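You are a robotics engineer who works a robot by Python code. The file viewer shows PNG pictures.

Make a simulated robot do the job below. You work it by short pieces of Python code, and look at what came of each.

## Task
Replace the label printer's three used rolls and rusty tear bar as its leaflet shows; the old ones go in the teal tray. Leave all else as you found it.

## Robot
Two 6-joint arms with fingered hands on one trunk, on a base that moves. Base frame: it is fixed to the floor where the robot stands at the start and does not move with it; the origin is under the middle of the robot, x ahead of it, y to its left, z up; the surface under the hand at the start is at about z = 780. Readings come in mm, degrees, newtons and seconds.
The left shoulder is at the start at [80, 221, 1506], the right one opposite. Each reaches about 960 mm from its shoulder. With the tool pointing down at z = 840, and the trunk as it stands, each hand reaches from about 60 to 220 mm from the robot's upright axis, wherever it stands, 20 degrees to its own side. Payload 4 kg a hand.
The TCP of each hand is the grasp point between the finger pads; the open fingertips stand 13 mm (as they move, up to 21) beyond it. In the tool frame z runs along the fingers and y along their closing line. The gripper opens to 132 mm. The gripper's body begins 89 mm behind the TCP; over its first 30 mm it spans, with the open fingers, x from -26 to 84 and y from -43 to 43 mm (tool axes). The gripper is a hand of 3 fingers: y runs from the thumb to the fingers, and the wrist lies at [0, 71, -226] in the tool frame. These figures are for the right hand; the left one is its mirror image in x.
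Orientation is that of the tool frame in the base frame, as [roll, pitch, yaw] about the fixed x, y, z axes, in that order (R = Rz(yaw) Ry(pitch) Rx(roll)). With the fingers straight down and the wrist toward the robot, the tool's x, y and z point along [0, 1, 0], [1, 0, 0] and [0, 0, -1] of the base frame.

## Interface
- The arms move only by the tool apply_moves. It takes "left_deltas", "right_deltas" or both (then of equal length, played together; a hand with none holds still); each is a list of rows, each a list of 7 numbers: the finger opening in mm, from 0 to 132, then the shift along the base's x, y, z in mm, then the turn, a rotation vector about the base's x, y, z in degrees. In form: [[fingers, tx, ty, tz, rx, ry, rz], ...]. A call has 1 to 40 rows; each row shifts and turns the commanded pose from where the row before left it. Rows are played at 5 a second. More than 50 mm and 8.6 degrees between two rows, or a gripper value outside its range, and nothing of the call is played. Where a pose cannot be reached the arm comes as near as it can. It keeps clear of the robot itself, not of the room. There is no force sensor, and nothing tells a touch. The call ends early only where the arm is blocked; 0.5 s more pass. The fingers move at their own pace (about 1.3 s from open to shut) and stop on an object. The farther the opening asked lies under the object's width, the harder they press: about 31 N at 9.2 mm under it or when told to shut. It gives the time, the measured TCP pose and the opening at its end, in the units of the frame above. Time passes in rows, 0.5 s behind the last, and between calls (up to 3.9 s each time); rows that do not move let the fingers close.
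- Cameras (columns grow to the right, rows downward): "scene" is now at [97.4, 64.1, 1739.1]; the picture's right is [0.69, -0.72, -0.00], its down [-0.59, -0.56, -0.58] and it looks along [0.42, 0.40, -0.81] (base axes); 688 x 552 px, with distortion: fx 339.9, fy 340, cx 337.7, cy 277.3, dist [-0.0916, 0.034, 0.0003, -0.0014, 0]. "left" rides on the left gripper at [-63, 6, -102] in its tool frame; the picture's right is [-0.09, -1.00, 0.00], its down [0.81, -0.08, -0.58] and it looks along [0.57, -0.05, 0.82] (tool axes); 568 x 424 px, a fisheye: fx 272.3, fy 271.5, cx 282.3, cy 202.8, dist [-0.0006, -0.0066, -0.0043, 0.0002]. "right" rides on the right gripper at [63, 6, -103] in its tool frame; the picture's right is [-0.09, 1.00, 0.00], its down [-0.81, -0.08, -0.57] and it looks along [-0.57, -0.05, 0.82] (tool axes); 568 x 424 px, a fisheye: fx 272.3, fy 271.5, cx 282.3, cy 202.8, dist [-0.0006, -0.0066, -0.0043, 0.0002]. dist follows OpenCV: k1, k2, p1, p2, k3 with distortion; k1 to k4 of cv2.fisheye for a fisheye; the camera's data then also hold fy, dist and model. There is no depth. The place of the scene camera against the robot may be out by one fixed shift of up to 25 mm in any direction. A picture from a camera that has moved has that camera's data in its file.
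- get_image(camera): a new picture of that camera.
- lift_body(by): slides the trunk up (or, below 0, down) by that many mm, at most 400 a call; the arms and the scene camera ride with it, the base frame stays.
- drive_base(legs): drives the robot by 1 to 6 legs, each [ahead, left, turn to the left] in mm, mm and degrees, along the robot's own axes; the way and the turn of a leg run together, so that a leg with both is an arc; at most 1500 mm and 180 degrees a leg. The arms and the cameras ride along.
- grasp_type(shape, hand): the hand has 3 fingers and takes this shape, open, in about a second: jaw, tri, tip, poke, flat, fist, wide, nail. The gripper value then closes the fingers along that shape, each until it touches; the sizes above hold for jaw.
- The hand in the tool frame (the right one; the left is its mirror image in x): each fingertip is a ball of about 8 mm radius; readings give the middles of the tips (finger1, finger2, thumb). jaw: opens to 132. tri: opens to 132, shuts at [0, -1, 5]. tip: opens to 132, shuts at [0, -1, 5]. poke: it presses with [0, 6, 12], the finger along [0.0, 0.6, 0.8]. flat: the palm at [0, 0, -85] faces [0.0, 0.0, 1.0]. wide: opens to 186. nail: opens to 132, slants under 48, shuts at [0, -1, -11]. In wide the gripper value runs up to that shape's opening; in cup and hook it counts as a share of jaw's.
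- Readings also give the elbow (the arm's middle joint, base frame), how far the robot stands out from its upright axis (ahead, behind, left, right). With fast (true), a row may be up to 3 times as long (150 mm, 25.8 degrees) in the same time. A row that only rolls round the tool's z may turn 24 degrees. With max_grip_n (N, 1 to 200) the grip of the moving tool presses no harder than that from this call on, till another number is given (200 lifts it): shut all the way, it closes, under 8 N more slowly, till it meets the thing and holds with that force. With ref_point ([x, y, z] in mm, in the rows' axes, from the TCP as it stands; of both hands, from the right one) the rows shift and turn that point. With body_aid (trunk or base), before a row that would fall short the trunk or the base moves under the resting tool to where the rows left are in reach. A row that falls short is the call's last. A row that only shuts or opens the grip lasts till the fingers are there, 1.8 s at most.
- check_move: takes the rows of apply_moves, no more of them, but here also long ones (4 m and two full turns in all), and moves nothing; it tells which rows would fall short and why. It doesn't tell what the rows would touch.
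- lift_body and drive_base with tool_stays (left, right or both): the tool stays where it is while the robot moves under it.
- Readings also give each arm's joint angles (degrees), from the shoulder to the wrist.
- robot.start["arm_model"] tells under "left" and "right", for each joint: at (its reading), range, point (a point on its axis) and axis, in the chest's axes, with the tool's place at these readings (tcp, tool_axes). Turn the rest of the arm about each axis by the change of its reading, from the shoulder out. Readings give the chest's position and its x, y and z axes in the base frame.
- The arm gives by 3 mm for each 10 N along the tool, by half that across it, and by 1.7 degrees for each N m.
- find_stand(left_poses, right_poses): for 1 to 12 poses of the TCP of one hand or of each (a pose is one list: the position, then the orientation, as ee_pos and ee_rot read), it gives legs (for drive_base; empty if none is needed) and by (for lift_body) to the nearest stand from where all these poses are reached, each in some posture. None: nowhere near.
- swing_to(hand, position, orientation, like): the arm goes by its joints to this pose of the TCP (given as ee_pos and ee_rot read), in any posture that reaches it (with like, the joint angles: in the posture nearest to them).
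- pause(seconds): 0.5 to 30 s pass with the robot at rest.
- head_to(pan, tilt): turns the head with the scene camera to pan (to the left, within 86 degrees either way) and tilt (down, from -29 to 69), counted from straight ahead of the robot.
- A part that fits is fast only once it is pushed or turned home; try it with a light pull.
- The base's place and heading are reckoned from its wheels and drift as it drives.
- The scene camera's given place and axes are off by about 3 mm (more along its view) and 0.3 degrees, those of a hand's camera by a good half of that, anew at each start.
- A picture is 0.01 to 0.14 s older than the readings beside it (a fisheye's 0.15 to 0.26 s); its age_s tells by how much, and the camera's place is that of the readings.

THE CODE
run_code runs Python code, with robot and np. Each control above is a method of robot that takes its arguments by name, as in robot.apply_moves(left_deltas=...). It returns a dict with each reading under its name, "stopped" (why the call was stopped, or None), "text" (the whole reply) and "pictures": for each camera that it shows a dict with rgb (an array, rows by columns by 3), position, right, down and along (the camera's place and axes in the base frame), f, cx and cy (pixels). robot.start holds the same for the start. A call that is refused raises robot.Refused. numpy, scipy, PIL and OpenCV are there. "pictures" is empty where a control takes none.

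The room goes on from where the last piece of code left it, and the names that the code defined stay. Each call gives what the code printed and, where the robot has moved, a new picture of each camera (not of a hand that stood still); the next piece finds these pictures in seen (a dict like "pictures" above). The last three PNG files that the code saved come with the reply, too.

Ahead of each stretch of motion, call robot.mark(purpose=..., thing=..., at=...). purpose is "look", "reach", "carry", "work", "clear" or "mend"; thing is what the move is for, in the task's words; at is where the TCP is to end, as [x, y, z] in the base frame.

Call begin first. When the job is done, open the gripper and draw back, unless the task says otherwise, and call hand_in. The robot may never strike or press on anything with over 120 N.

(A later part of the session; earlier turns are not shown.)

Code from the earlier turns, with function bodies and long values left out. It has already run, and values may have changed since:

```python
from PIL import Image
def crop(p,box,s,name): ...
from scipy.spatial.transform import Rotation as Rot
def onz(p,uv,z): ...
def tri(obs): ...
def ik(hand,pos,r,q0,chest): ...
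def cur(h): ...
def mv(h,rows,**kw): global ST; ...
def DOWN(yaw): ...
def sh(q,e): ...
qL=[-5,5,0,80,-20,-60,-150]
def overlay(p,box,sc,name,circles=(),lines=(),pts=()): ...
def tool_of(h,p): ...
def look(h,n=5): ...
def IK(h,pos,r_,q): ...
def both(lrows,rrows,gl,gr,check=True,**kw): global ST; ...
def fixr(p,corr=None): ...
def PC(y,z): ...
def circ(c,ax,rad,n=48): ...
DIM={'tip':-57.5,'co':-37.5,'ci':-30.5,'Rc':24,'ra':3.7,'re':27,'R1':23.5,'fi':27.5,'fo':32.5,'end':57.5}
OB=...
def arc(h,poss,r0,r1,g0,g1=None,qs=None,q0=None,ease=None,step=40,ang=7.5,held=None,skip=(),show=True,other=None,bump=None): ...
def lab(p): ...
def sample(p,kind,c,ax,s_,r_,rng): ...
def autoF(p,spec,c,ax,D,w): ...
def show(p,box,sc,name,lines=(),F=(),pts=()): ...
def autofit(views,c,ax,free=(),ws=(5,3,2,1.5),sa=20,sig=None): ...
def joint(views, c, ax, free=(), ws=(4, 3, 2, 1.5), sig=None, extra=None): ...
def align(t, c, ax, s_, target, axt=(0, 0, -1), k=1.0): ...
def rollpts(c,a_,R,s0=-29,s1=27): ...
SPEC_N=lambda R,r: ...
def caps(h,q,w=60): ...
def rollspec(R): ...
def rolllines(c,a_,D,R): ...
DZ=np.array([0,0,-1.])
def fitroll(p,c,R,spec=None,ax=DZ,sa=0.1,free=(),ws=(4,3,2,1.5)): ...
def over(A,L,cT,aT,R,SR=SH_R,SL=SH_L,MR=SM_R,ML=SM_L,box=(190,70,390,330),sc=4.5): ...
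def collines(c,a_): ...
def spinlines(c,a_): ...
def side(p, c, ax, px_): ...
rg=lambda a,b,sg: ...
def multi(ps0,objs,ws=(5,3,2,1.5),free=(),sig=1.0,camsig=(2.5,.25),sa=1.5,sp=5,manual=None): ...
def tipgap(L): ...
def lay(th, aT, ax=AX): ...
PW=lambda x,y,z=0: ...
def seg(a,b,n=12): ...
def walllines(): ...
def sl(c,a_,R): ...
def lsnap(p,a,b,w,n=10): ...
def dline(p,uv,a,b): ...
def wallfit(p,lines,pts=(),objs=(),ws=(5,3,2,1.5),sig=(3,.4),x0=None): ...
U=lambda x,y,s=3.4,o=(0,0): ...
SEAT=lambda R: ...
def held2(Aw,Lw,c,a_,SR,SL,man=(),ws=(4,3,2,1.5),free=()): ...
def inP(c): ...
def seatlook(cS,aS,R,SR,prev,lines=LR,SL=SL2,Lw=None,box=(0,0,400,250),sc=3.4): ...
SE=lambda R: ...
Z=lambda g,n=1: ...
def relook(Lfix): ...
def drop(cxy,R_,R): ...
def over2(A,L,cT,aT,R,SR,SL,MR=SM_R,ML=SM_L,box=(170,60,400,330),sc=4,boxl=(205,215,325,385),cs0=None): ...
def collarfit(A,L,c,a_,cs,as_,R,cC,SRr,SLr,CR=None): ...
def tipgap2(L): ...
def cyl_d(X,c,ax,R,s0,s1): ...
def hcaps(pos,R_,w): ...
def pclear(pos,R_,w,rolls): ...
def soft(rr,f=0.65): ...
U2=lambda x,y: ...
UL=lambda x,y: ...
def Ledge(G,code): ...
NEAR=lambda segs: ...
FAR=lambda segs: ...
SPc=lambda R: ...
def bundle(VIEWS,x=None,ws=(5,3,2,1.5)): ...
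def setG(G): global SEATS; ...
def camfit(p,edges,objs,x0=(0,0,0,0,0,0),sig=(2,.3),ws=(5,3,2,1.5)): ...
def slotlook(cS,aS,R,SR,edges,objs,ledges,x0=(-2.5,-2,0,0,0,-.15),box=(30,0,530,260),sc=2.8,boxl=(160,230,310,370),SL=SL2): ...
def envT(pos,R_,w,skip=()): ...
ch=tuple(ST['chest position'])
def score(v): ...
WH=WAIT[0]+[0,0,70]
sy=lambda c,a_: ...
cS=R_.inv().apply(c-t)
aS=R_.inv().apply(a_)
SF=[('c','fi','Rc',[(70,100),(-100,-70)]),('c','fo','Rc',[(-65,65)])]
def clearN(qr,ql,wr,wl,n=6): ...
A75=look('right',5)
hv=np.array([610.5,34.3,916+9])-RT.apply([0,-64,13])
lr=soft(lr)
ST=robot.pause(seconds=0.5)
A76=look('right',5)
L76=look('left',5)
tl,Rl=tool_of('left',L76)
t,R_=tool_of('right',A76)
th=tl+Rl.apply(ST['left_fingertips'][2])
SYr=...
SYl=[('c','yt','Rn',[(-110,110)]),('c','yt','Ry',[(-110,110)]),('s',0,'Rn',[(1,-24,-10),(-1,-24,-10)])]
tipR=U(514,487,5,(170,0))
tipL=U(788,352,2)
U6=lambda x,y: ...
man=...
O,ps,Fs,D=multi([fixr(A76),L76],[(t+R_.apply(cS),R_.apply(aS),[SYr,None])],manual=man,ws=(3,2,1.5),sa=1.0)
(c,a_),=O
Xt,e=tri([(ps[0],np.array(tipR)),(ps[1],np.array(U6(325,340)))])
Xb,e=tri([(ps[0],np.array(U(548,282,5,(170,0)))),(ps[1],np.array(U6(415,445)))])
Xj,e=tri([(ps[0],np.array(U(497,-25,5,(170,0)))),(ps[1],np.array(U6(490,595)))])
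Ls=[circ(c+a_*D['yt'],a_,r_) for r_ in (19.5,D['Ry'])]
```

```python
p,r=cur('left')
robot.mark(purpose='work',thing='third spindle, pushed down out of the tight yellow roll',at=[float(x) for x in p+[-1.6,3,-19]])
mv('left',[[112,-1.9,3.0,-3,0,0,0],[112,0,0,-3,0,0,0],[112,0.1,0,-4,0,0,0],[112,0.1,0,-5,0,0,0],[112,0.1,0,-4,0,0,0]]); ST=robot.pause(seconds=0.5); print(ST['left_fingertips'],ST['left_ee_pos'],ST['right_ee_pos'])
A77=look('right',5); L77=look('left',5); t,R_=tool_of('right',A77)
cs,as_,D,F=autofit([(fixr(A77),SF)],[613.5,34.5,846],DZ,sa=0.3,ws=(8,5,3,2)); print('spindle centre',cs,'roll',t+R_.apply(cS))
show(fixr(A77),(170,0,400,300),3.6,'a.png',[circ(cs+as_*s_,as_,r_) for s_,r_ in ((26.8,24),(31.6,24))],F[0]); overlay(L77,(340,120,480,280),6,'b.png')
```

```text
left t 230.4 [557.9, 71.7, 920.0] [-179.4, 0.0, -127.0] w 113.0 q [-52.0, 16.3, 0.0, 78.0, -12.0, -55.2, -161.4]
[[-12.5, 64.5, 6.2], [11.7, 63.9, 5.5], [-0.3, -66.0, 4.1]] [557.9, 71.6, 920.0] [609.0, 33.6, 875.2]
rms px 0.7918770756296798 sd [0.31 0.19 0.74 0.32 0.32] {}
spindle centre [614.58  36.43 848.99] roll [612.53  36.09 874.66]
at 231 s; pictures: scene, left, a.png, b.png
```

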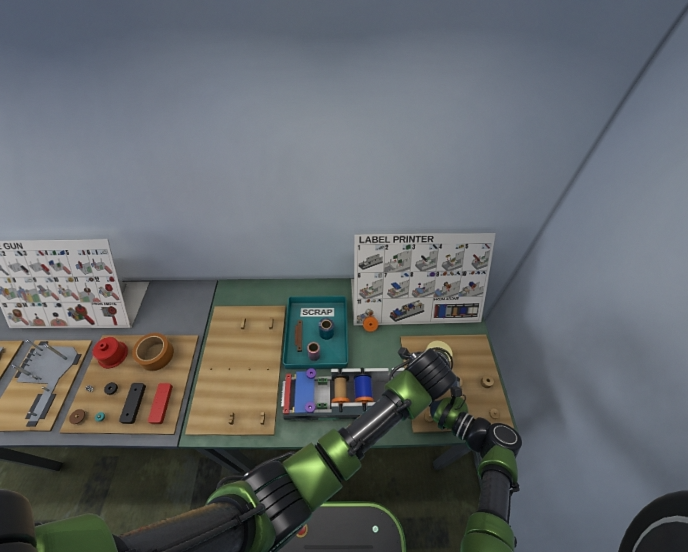

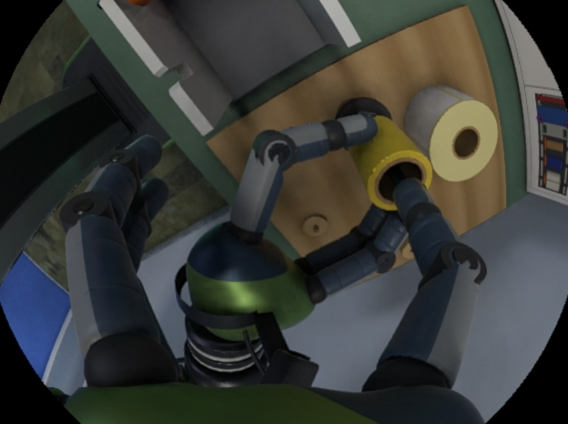

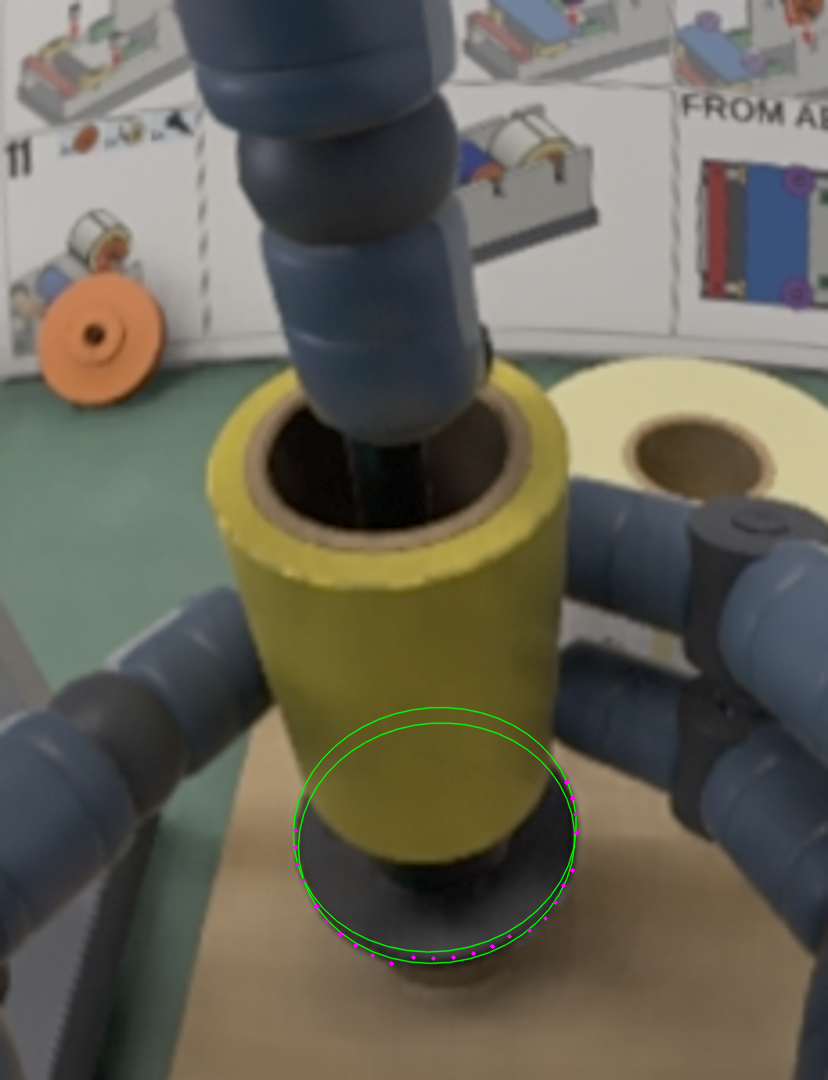

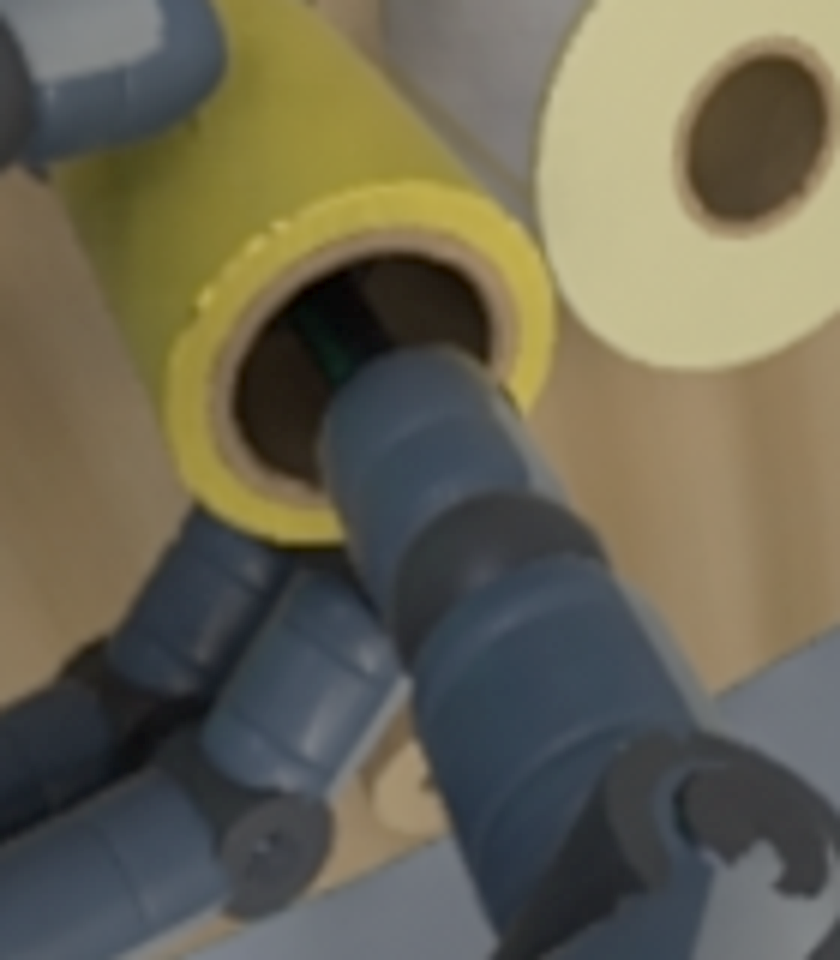

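```python
p0,r0=cur('right')
robot.mark(purpose='work',thing='used yellow roll, pulled off its spindle against the left thumb',at=[float(x) for x in p0+[0,0,30]])
both([[112,-0.5,0.4,-2,0,0,0],[112,0,0,-1.5,0,0,0]],[[24,0,0,1,0,0,0],[24,0,0,3,0,0,0],[24,0,0,4,0,0,0],[24,0,0,5,0,0,0],[24,0,0,5,0,0,0]],112,24); ST=robot.pause(seconds=0.5); print(ST['left_fingertips'])
A78=look('right',5); L78=look('left',5); t,R_=tool_of('right',A78)
SF2=[('c','fi','Rc',[(70,120),(-120,-70)]),('c','fo','Rc',[(-65,65)]),('c','fi','Rm',[(-60,60)])]
cs,as_,D,F=autofit([(fixr(A78),SF2)],[614,35.5,846],DZ,sa=0.3,ws=(6,4,3,2)); print('spindle centre',cs,'roll',t+R_.apply(cS))
show(fixr(A78),(170,0,400,300),3.6,'a.png',[circ(cs+as_*s_,as_,r_) for s_,r_ in ((26.8,24),(31.6,24))],F[0]); overlay(L78,(340,120,480,280),6,'b.png')
```

```text
left t 232.4 [558.4, 72.6, 917.1] [-179.0, 0.0, -127.0] w 111.5 q [-52.0, 16.1, 0.0, 77.7, -12.2, -54.3, -161.2]
right t 232.4 [608.0, 35.1, 891.6] [-179.9, -70.9, 9.8] w 35.5 q [31.7, -14.0, 0.0, 81.2, 78.9, -78.5, -8.3]
[[-12.5, 64.5, 6.2], [11.7, 63.9, 5.5], [-0.3, -65.8, 3.9]]
rms px 0.5171987444327111 sd [0.33 0.19 0.58 0.57 0.31] {}
spindle centre [613.44  35.46 847.16] roll [612.    35.81 894.66]
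at 233 s; pictures: scene, right, left, a.png, b.png
```

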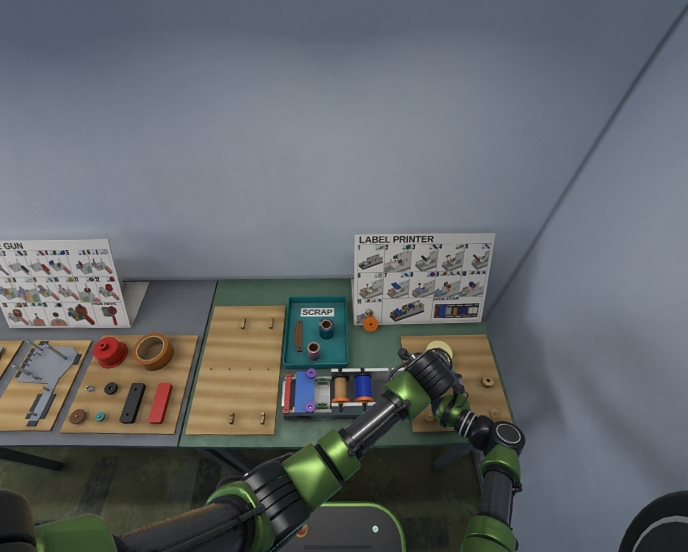

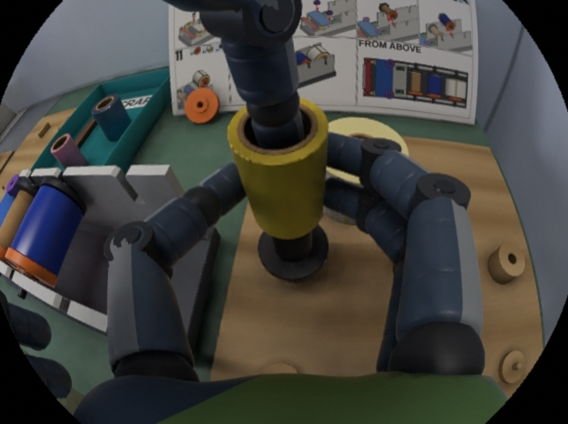

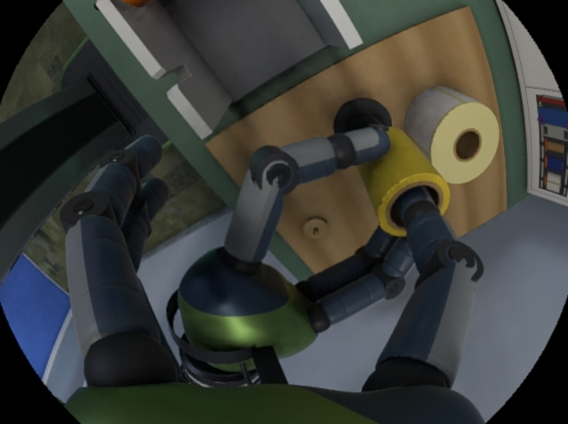

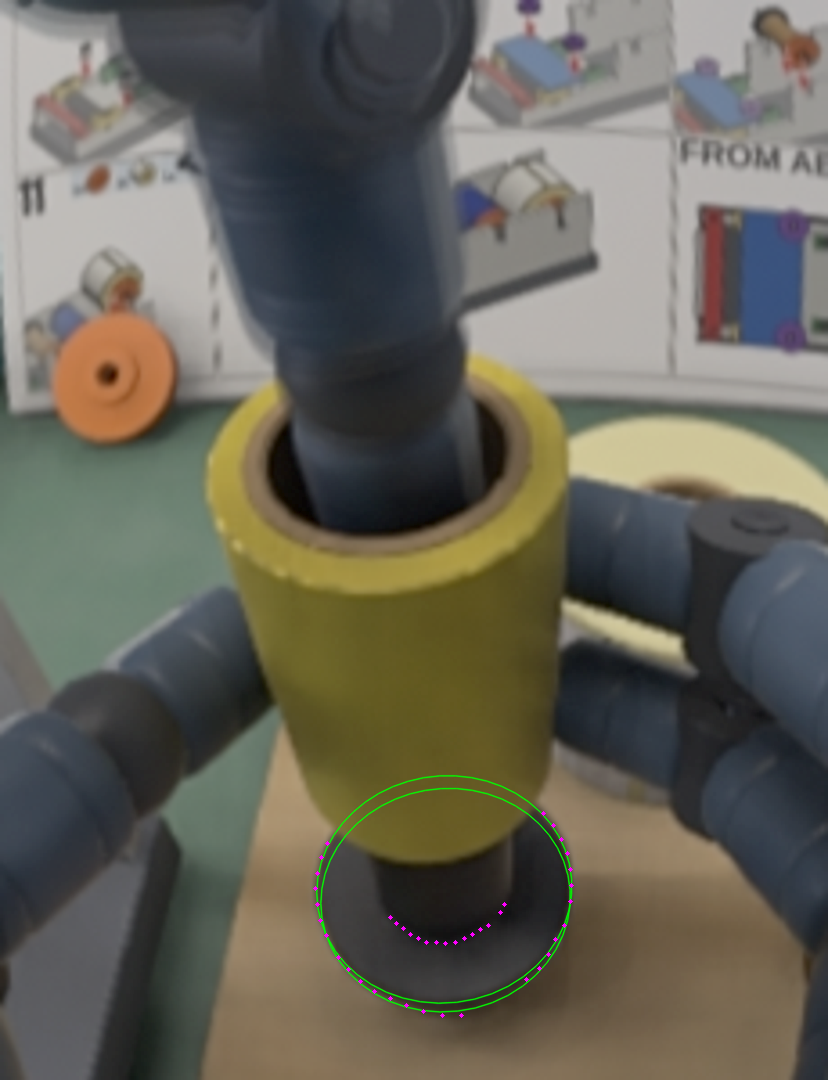

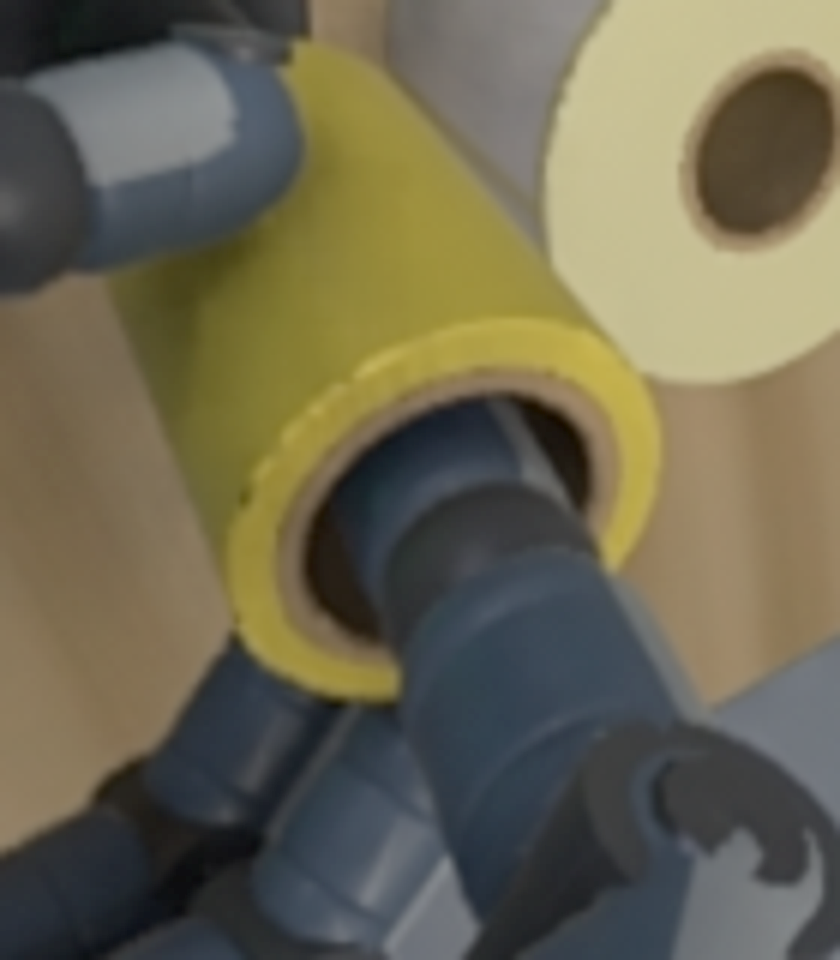

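```python
mv('right',[[24,0,0,z,0,0,0] for z in (4,4,3,2)]); ST=robot.pause(seconds=0.8); print(ST['left_fingertips'],ST['left_ee_pos'],ST['left_ee_rot'],ST['right_ee_pos'])
A79=look('right',5); L79=look('left',5); t,R_=tool_of('right',A79)
cs,as_,D,F=autofit([(fixr(A79),SF2)],[614,35.5,846],DZ,sa=0.3,ws=(6,4,3,2)); print('spindle centre',cs,'roll',t+R_.apply(cS))
c,a_,D,F2=autofit([(fixr(A79),[('c','yt','Rn',[(-100,100)]),('s',0,'Rn',[(1,-24,-20),(-1,-24,-20),(1,15,24),(-1,15,24)]),('c','bot','Rn',[(-60,60)])])],t+R_.apply(cS),DZ,sa=1.5); print('roll',c,np.degrees(a_[:2]),R_.inv().apply(c-t))
show(fixr(A79),(170,0,400,310),3.4,'a.png',[circ(cs+as_*s_,as_,r_) for s_,r_ in ((26.8,24),(31.6,24))],F[0]); overlay(L79,(320,80,480,280),5,'b.png')
```

```text
right t 234.8 [609.3, 33.9, 905.7] [179.8, -71.0, 10.1] w 35.1 q [31.7, -14.9, 0.0, 84.6, 78.5, -78.9, -6.0]
[[-12.5, 64.5, 6.2], [11.7, 63.9, 5.5], [-0.3, -65.8, 3.9]] [558.4, 72.7, 916.9] [-179.2, -0.2, -127.0] [609.0, 34.0, 905.8]
rms px 0.44065255363944433 sd [0.3  0.18 0.63 0.41 0.3 ] {}
spindle centre [613.6   34.7  844.06] roll [612.17  35.06 906.24]
rms px 0.7462919100864606 sd [0.17 0.09 0.22 0.17 0.18] {}
roll [614.15  35.13 904.25] [-0.87 -1.56] [0.91 0.38 6.07]
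at 236 s; pictures: scene, right, left, a.png, b.png
```

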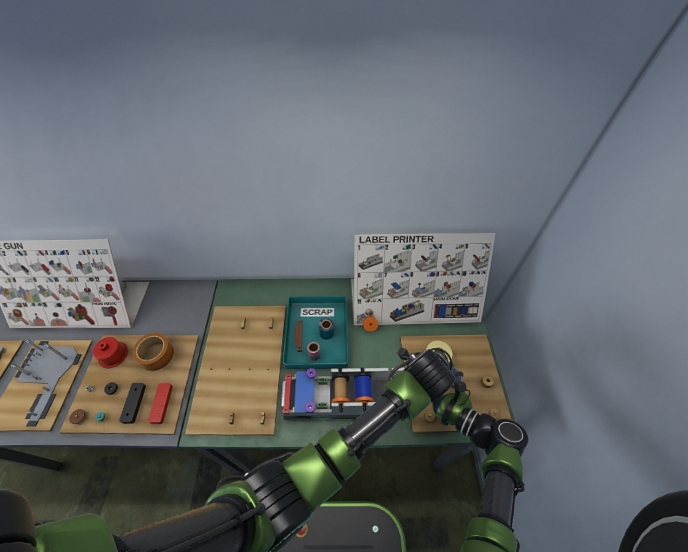

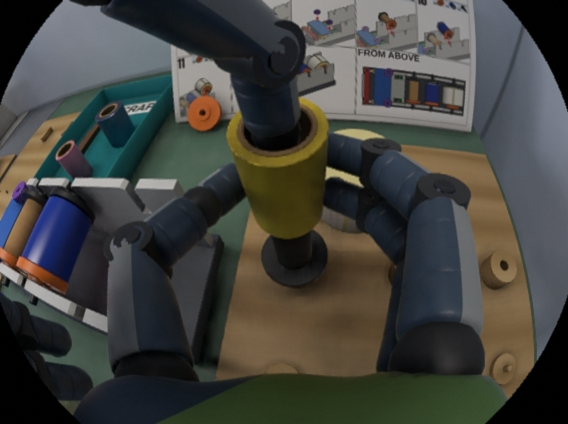

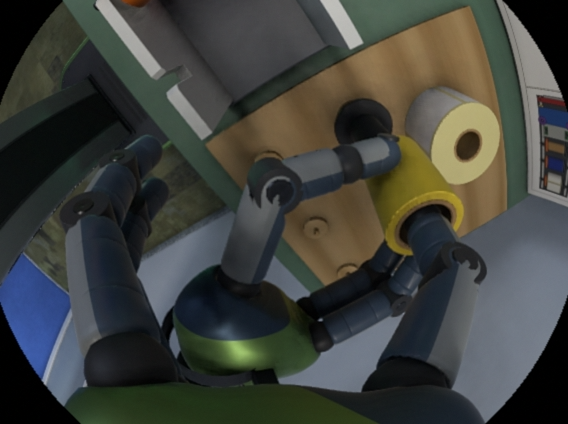

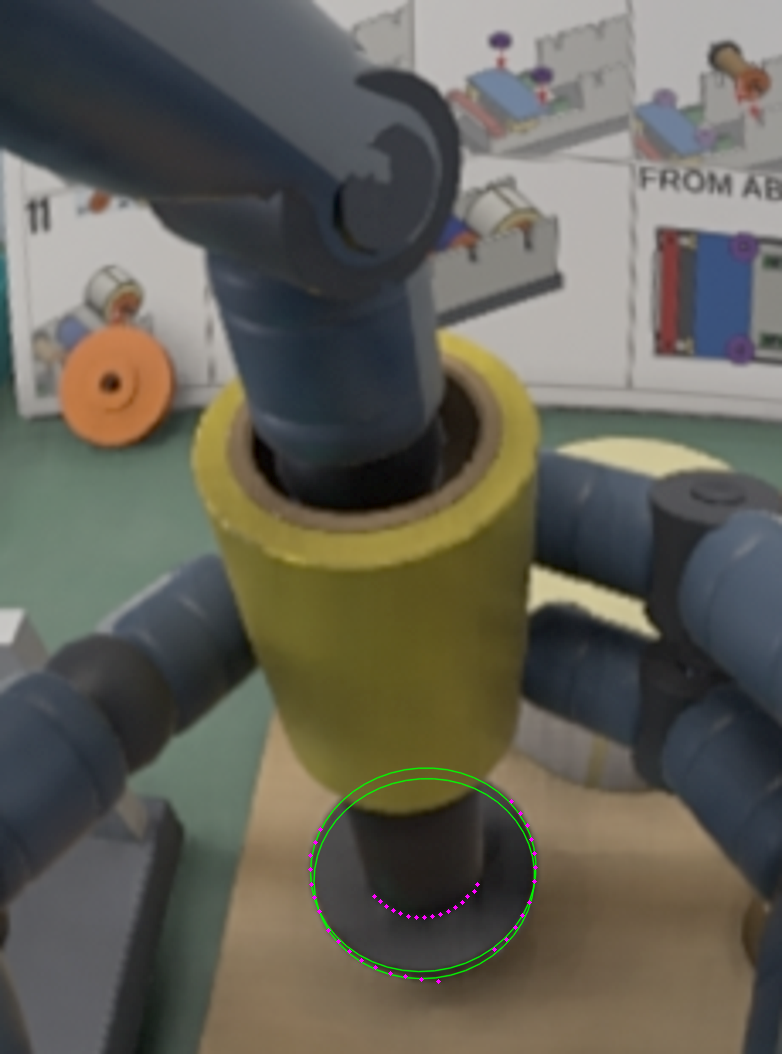

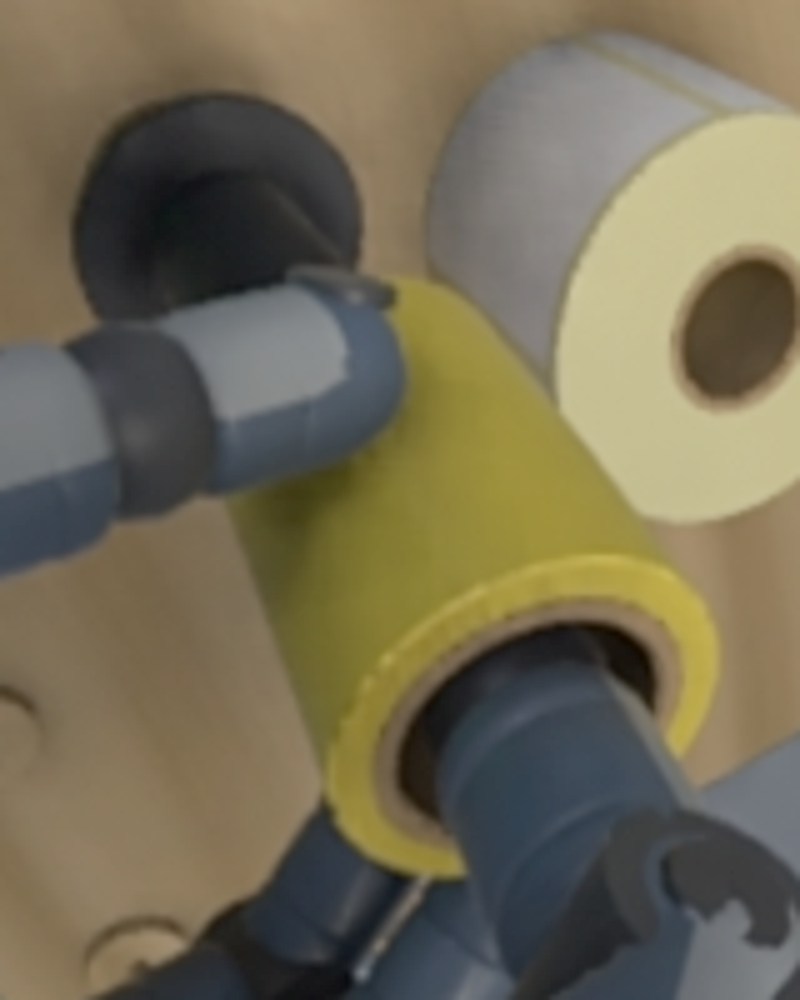

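```python
pl,rl=cur('left'); p0,r0=cur('right'); qr=np.array(ST['right_joint angles'])
up=[6,14,22,26,22]; p1=pl+[0,0,sum(up)]
lr,Ql=arc('left',[p1,p1+[2,30,12],[562,250,1030],WH],rl,DOWN(-88),112,64,step=44,show=False,q0=IK('left',p1,rl,np.array(ST['left_joint angles']))[0],skip=('spindle','mand'))
lr=[[112,0,0,z,0,0,0] for z in up]+lr
rr=Z(24,3)+[[24,0,0,z,0,0,0] for z in (4,9,13,13)]
qq=IK('right',p0+[0,0,39],r0,qr)[0]; print(min(clearN(qq,q,36,112,1)[0] for q in Ql))
robot.mark(purpose='carry',thing='used yellow roll, lifted off its spindle as the thumb draws out',at=[float(x) for x in p0+[0,0,39]])
both(lr[:7],rr,112,24)
A80=look('right',3); crop(A80,(100,30,480,400),2.6,'a.png')
```

```text
left 8 rows; ik err 0.0 env (124, 'f1a', 'printer') arms  j6 81 j7 163
(62, 'thb', 'tha')
left t 237.5 [559.2, 156.3, 1020.9] [179.7, -0.2, -117.1] w 99.2 q [-46.4, 9.9, 0.0, 104.0, -12.6, -76.1, -161.6]
right t 237.5 [608.9, 33.7, 945.5] [179.8, -70.9, 10.1] w 35.1 q [31.9, -17.5, 0.0, 93.7, 77.2, -80.5, 0.6]
at 238 s; pictures: scene, right, left, a.png
```

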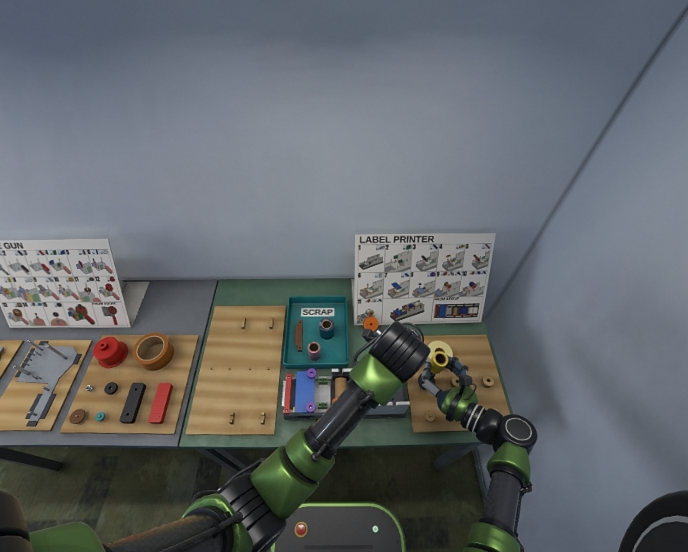

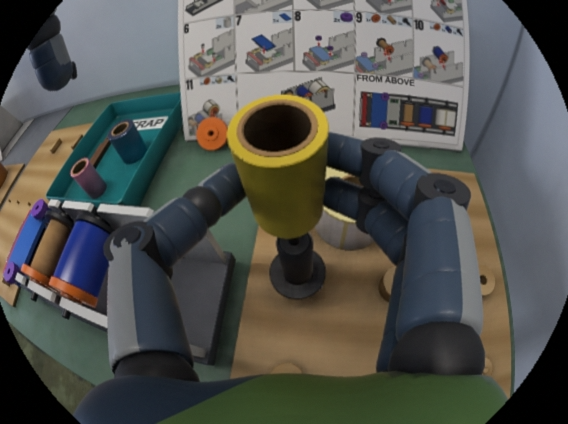

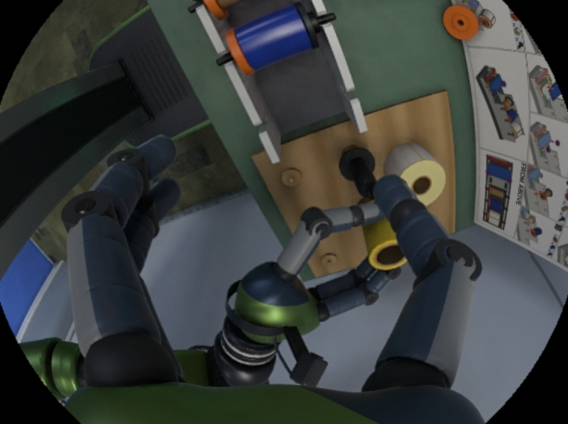

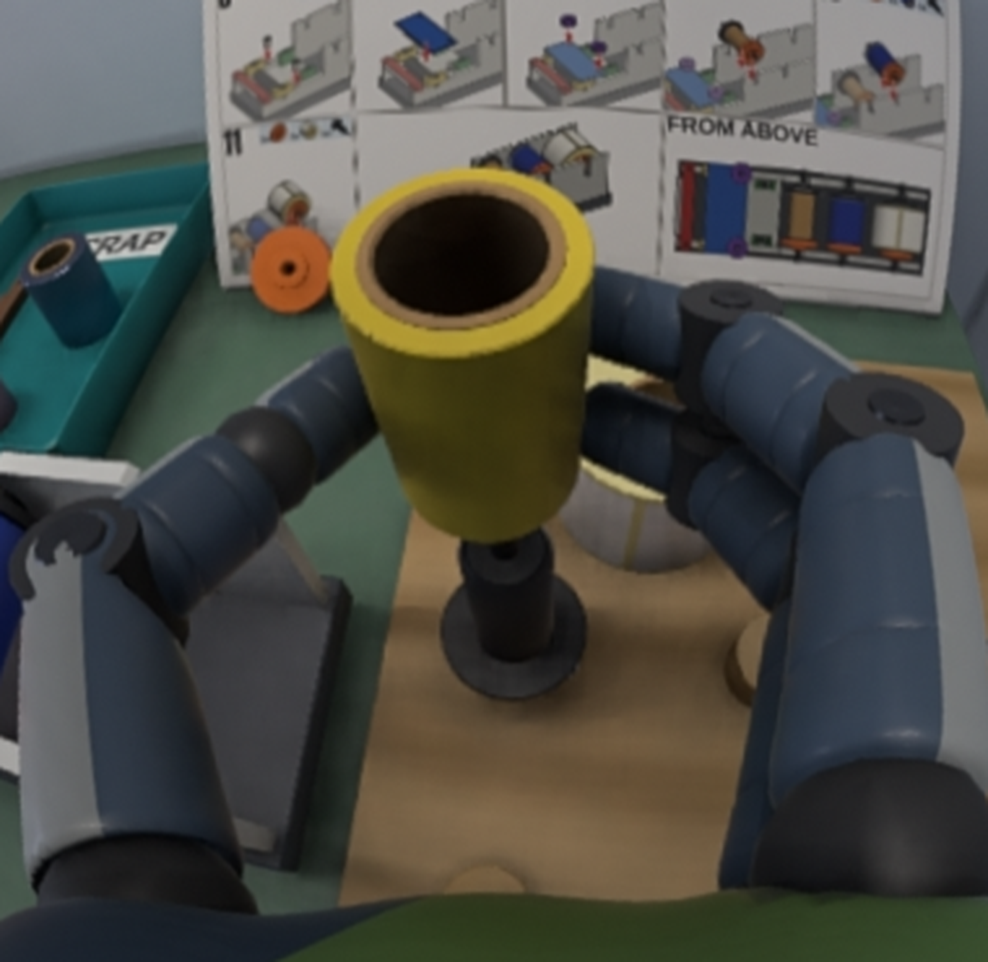

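```python
t,R_=tool_of('right',A80)
c,a_,D,F2=autofit([(fixr(A80),[('c','yt','Rn',[(-170,170)]),('s',0,'Rn',[(1,-24,-20),(-1,-24,-20),(1,15,24),(-1,15,24)]),('c','bot','Rn',[(-60,60)])])],t+R_.apply([1,0,5.5]),DZ,sa=1.5); cS=R_.inv().apply(c-t); aS=R_.inv().apply(a_); print(cS,aS); RP=rollpts(cS,aS,19.5)
ec,hd,rch,tgD,Rd=score((857,343,7,51)); print(ec,hd,tgD)
p0,r0=cur('right'); hv=tgD+[0,0,77]; QL=Ql[2:]
rr,Qr=arc('right',[p0,p0+[14,50,6],[690,200,940],[800,315,915],hv],r0,Rd,24,held=RP,skip=('table',),other=QL[2:],ease=([0,0.1,0.8,1],[0,0.1,1,1]),step=38,show=False)
robot.mark(purpose='carry',thing='used yellow roll, into the teal tray',at=[float(x) for x in tgD])
both(lr[7:],Z(24,2)+soft(rr),64,24)
A81=look('right',3); Image.fromarray(A81['rgb']).resize((1136,848),Image.LANCZOS).save('a.png')
```

```text
rms px 0.7666050000848242 sd [0.17 0.09 0.17 0.16 0.2 ] {}
[1.39 0.32 5.94] [-0.95  0.01  0.32]
(13, 'f2b', 'oldrib') 17.48610126140895 [852.18 342.73 822.43]
right 11 rows; ik err 0.0 env (21, 'held', 'spindle') arms (106, 'link', 'thm') j6 72 j7 70
left t 241.4 [553.6, 411.4, 1031.5] [179.0, 0.2, -88.0] w 63.4 q [-18.1, -8.8, 0.0, 127.2, -12.9, -81.5, -162.1]
right t 241.4 [851.6, 342.8, 898.7] [179.4, -39.2, 7.5] w 35.0 q [-20.9, 33.5, 0.0, 39.0, 53.2, -39.4, 56.0]
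at 241 s; pictures: scene, right, left, a.png
```

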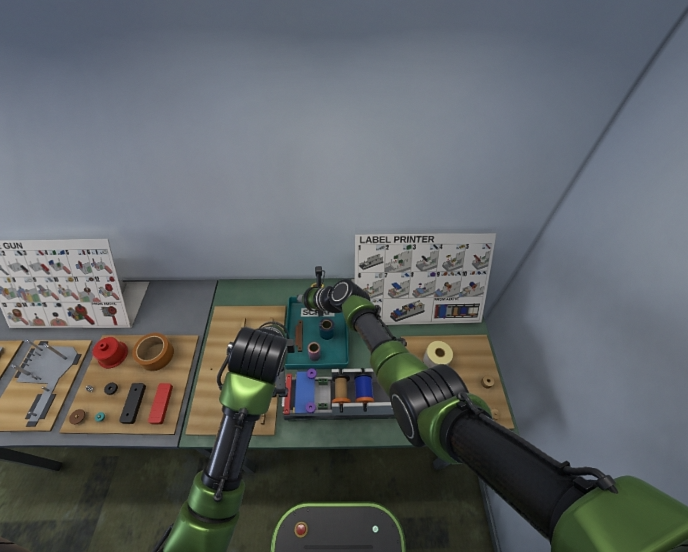

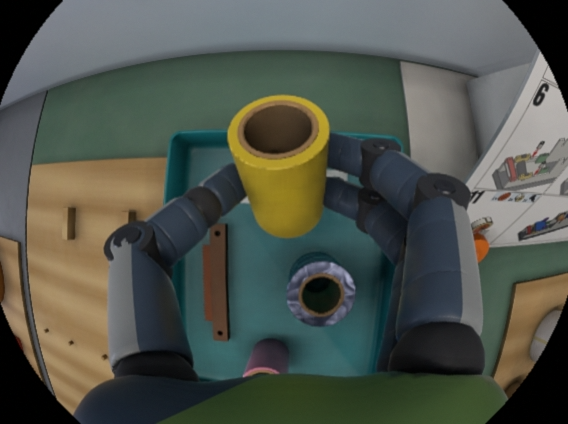

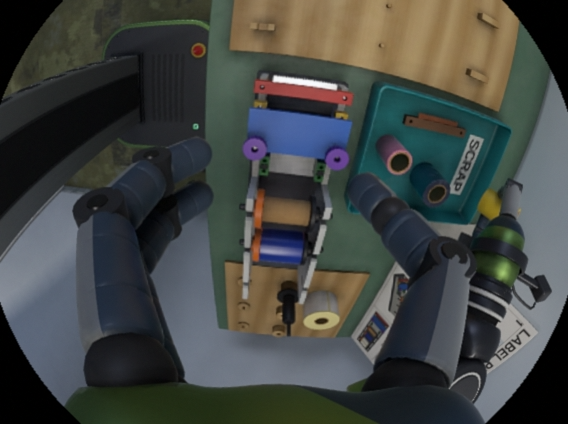

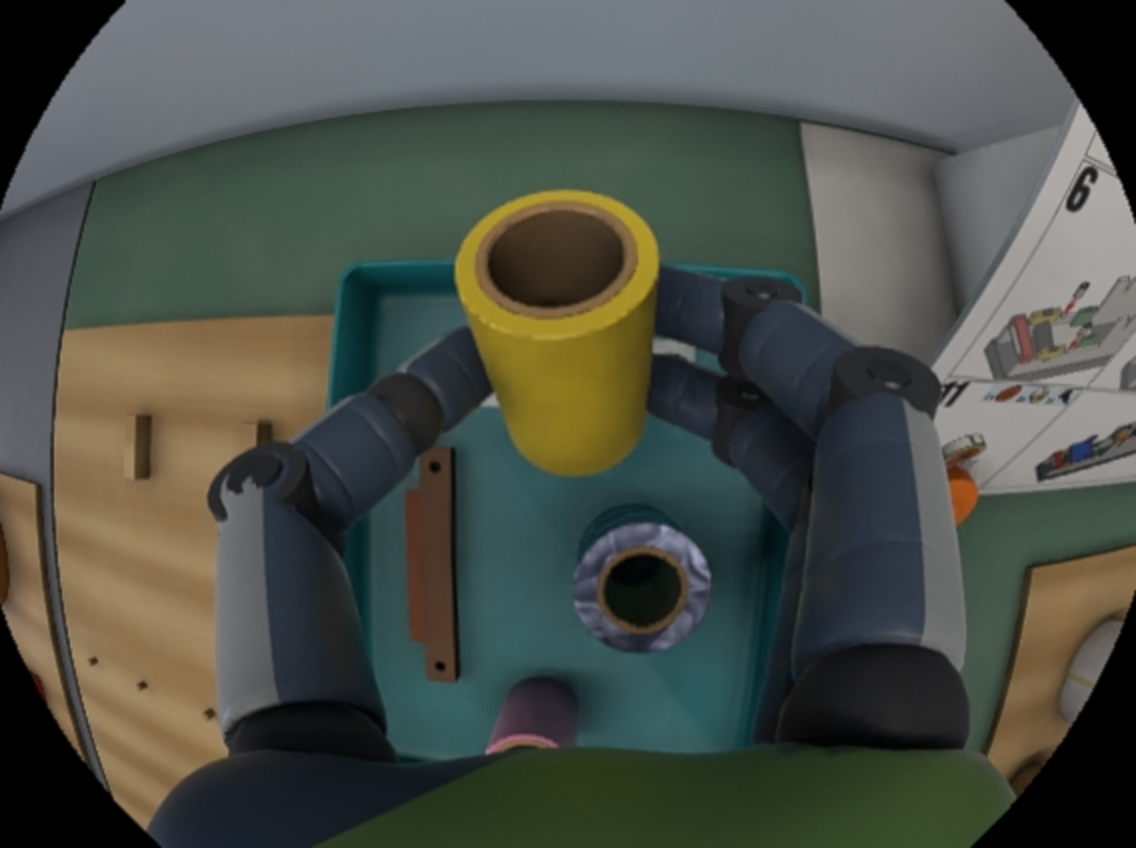

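```python
Ac=fixr(A81); print('ribbon',onz(Ac,(321,294),840),'far rim',onz(Ac,(200,131),817),onz(Ac,(380,135),817))
CLo=[('c','co','Rc',[(-180,170)]),('c','ho','rh',[(-180,150)])]
def cinit(p,uv,n):
    return onz(p,uv,803)
n0=np.array([0.68,0,-0.73])  # from the hub side into the collar
X0=onz(fixr(A79),U(110,384,3.4,(170,0)),803); print(X0)
cc,ac,D,F=autofit([(fixr(A),CLo) for A in (A75,A76,A77,A79,A80)],X0+n0*40.9,n0,sa=15,ws=(6,4,3,2,1.5)); print('mid',cc+ac*-34.4,'axis',ac,np.degrees(np.arccos(-ac[2])))
Lc=[circ(cc+ac*s_,ac,r_) for s_,r_ in ((-38.1,24),(-30.6,24),(-40.9,11),(-40.9,4.5))]
Image.fromarray(np.hstack([show(fixr(A79),(175,85,235,145),9,None,Lc,F[3]),show(fixr(A75),(170,65,230,125),9,None,Lc,F[0])])).save('a.png')
cM=cc+ac*-34.4
def tool_axis(z,yv):
    z=np.array(z,float)/np.linalg.norm(z); y=np.array(yv,float); y-=z*(y@z); y/=np.linalg.norm(y); return Rot.from_matrix(np.c_[np.cross(y,z),y,z])
for sg in (1,-1):
    Rcl=tool_axis(ac,[0,sg,0]); tgc=cM-Rcl.apply([0,0,4])
    for dz in (-70,-100,-130):
        best=min((ik('left',tgc,Rcl,s0,(ch[0],ch[1],ch[2]+dz)) for s0 in (qL,[-20,30,0,40,-60,-50,-100],[-20,30,0,40,-60,-50,60],[-20,30,0,40,60,50,-100],[-20,30,0,40,60,-50,100])),key=lambda r:r[1]); print(sg,dz,sh(*best))
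```

```text
ribbon [786.51 318.38 840.  ] far rim [903.44 419.31 817.  ] [905.78 274.25 817.  ]
[806.2  179.96 803.  ]
rms px 0.560725788883069 sd [0.83 0.72 0.45 0.7  0.6 ] {}
mid [811.25 180.34 799.13] axis [ 0.69  0.07 -0.72] 44.11550026604977
1 -70 [-30, 29, 0, 40, -139, 20, -107]
1 -100 [-30, 26, 0, 51, -150, 26, -96]
1 -130 [-30, 24, 0, 59, 25, -32, 90]
-1 -70 [-41, 46, 0, 12, -60, -73, -6] ERR 45
-1 -100 [-41, 48, 0, 12, -60, -76, -7] ERR 29
-1 -130 [-41, 50, 0, 12, -60, -79, -9] ERR 14
at 241 s; pictures: a.png
```

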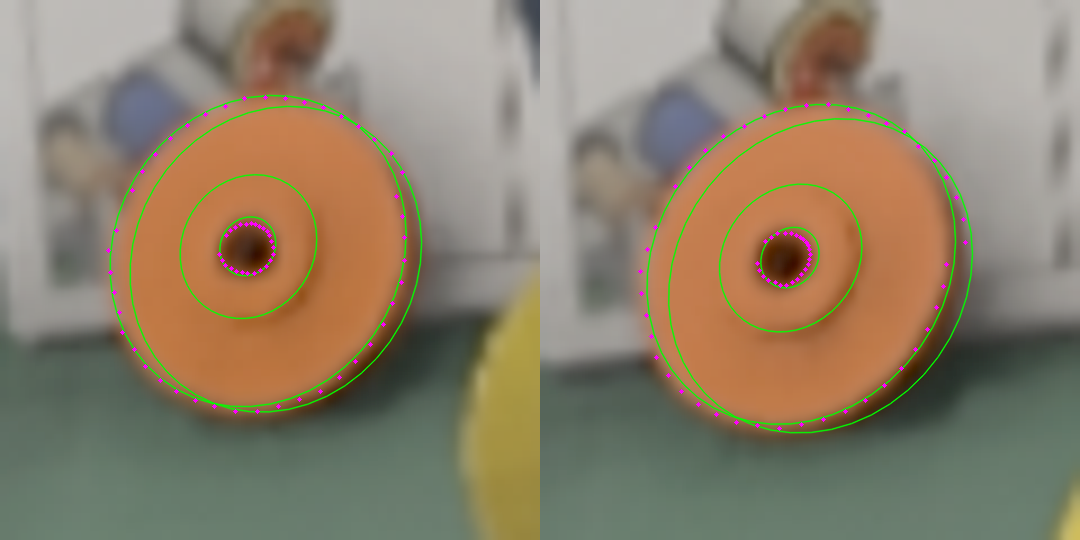

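```python
robot.mark(purpose='carry',thing='used yellow roll, down into the teal tray',at=[float(x) for x in tgD])
ST=robot.lift_body(by=-70); print(ST['stopped'],ST['t'],ST['chest position'],ST['right_ee_pos'],ST['right_ee_rot'],ST['left_ee_pos'],ST['right_joint angles'])
ch=tuple(ST['chest position']); p,r=cur('right'); print('lowest point of the roll',(p+r.apply(RP))[:,2].min())
```

```text
None 242.8 [122.6, 281.1, 1436.4] [852.4, 343.3, 830.0] [179.6, -39.2, 7.4] [553.3, 409.5, 961.1] [-21.0, 33.6, 0.0, 38.9, 53.3, -39.4, 56.0]
lowest point of the roll 793.084562670883
at 243 s; pictures: scene, right, left
```

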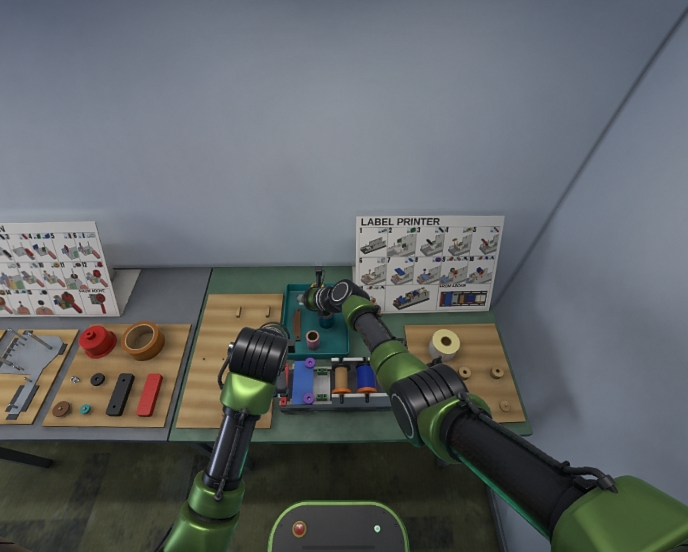

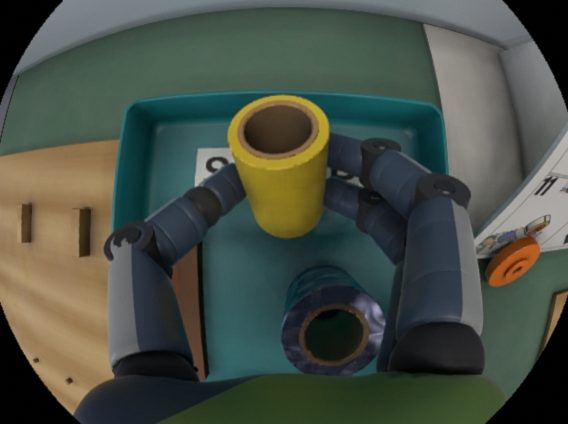

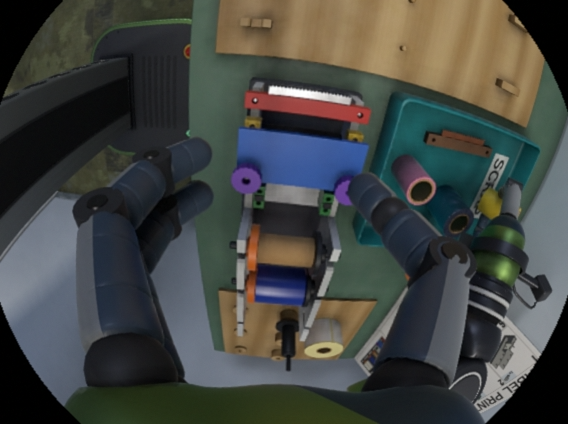

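```python
import inspect
from PIL import Image
S=look('scene',3); A=look('right',3); L=look('left',3)
Image.fromarray(S['rgb']).resize((1376,1104),Image.LANCZOS).save('s.png')
Image.fromarray(A['rgb']).resize((1136,848),Image.LANCZOS).save('a.png')
Image.fromarray(L['rgb']).resize((1136,848),Image.LANCZOS).save('b.png')
print(cS,aS,DIM)
t,R_=cur('right'); print(t+R_.apply(cS),R_.apply(aS))
for k,v in OB.items(): print(k,v)
```

```text
[1.39 0.32 5.94] [-0.95  0.01  0.32] {'tip': -58.8, 'co': -38.1, 'ci': -30.6, 'Rc': 24, 'ra': 3.7, 're': 26.5, 'R1': 23.6, 'fi': 26.8, 'fo': 31.6, 'end': 56.2, 'ho': -40.9, 'Rh': 11, 'Rn': 19.5, 'Rb': 12.9, 'top': -29.5, 'bot': 26.2, 'Rm': 12.0, 'mt': -30.5, 'Rmt': 10.2, 'rh': 4.5, 'ct': -29.0, 'yt': -28.0, 'Ry': 12.6}
[857.24 343.56 826.27] [-0.53 -0.08 -0.84]
printer ('b', [522, 97, 780], [626, 300, 884])
label ('c', [689.5, -10], 37.5, 843)
table ('b', [452, -200, 700], [1000, 1500, 787])
h1 ('c', [615, 35], 16, 806)
h2 ('c', [615, -58], 16, 806)
h3 ('c', [616, -151], 16, 806)
p1 ('c', [521, 35], 12, 802)
p2 ('c', [521, -58], 12, 802)
p3 ('c', [521, -151], 12, 802)
trayN ('b', [663, 252, 780], [669, 441, 817])
trayR ('b', [663, 252, 780], [900, 258, 817])
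trayL ('b', [663, 435, 780], [900, 441, 817])
trayF ('b', [896, 252, 780], [902, 441, 817])
oldrib ('c', [783, 316], 24, 841)
bar ('b', [722, 393, 780], [838, 413, 797])
pink ('c', [705, 349], 18, 841)
head ('b', [518, 300, 780], [629, 432, 866])
spindle ('c', [615, 35], 5, 906)
mand ('c', [615, 35], 12, 878)
flange ('c', [615, 35], 24, 820)
at 243 s; pictures: s.png, a.png, b.png
```

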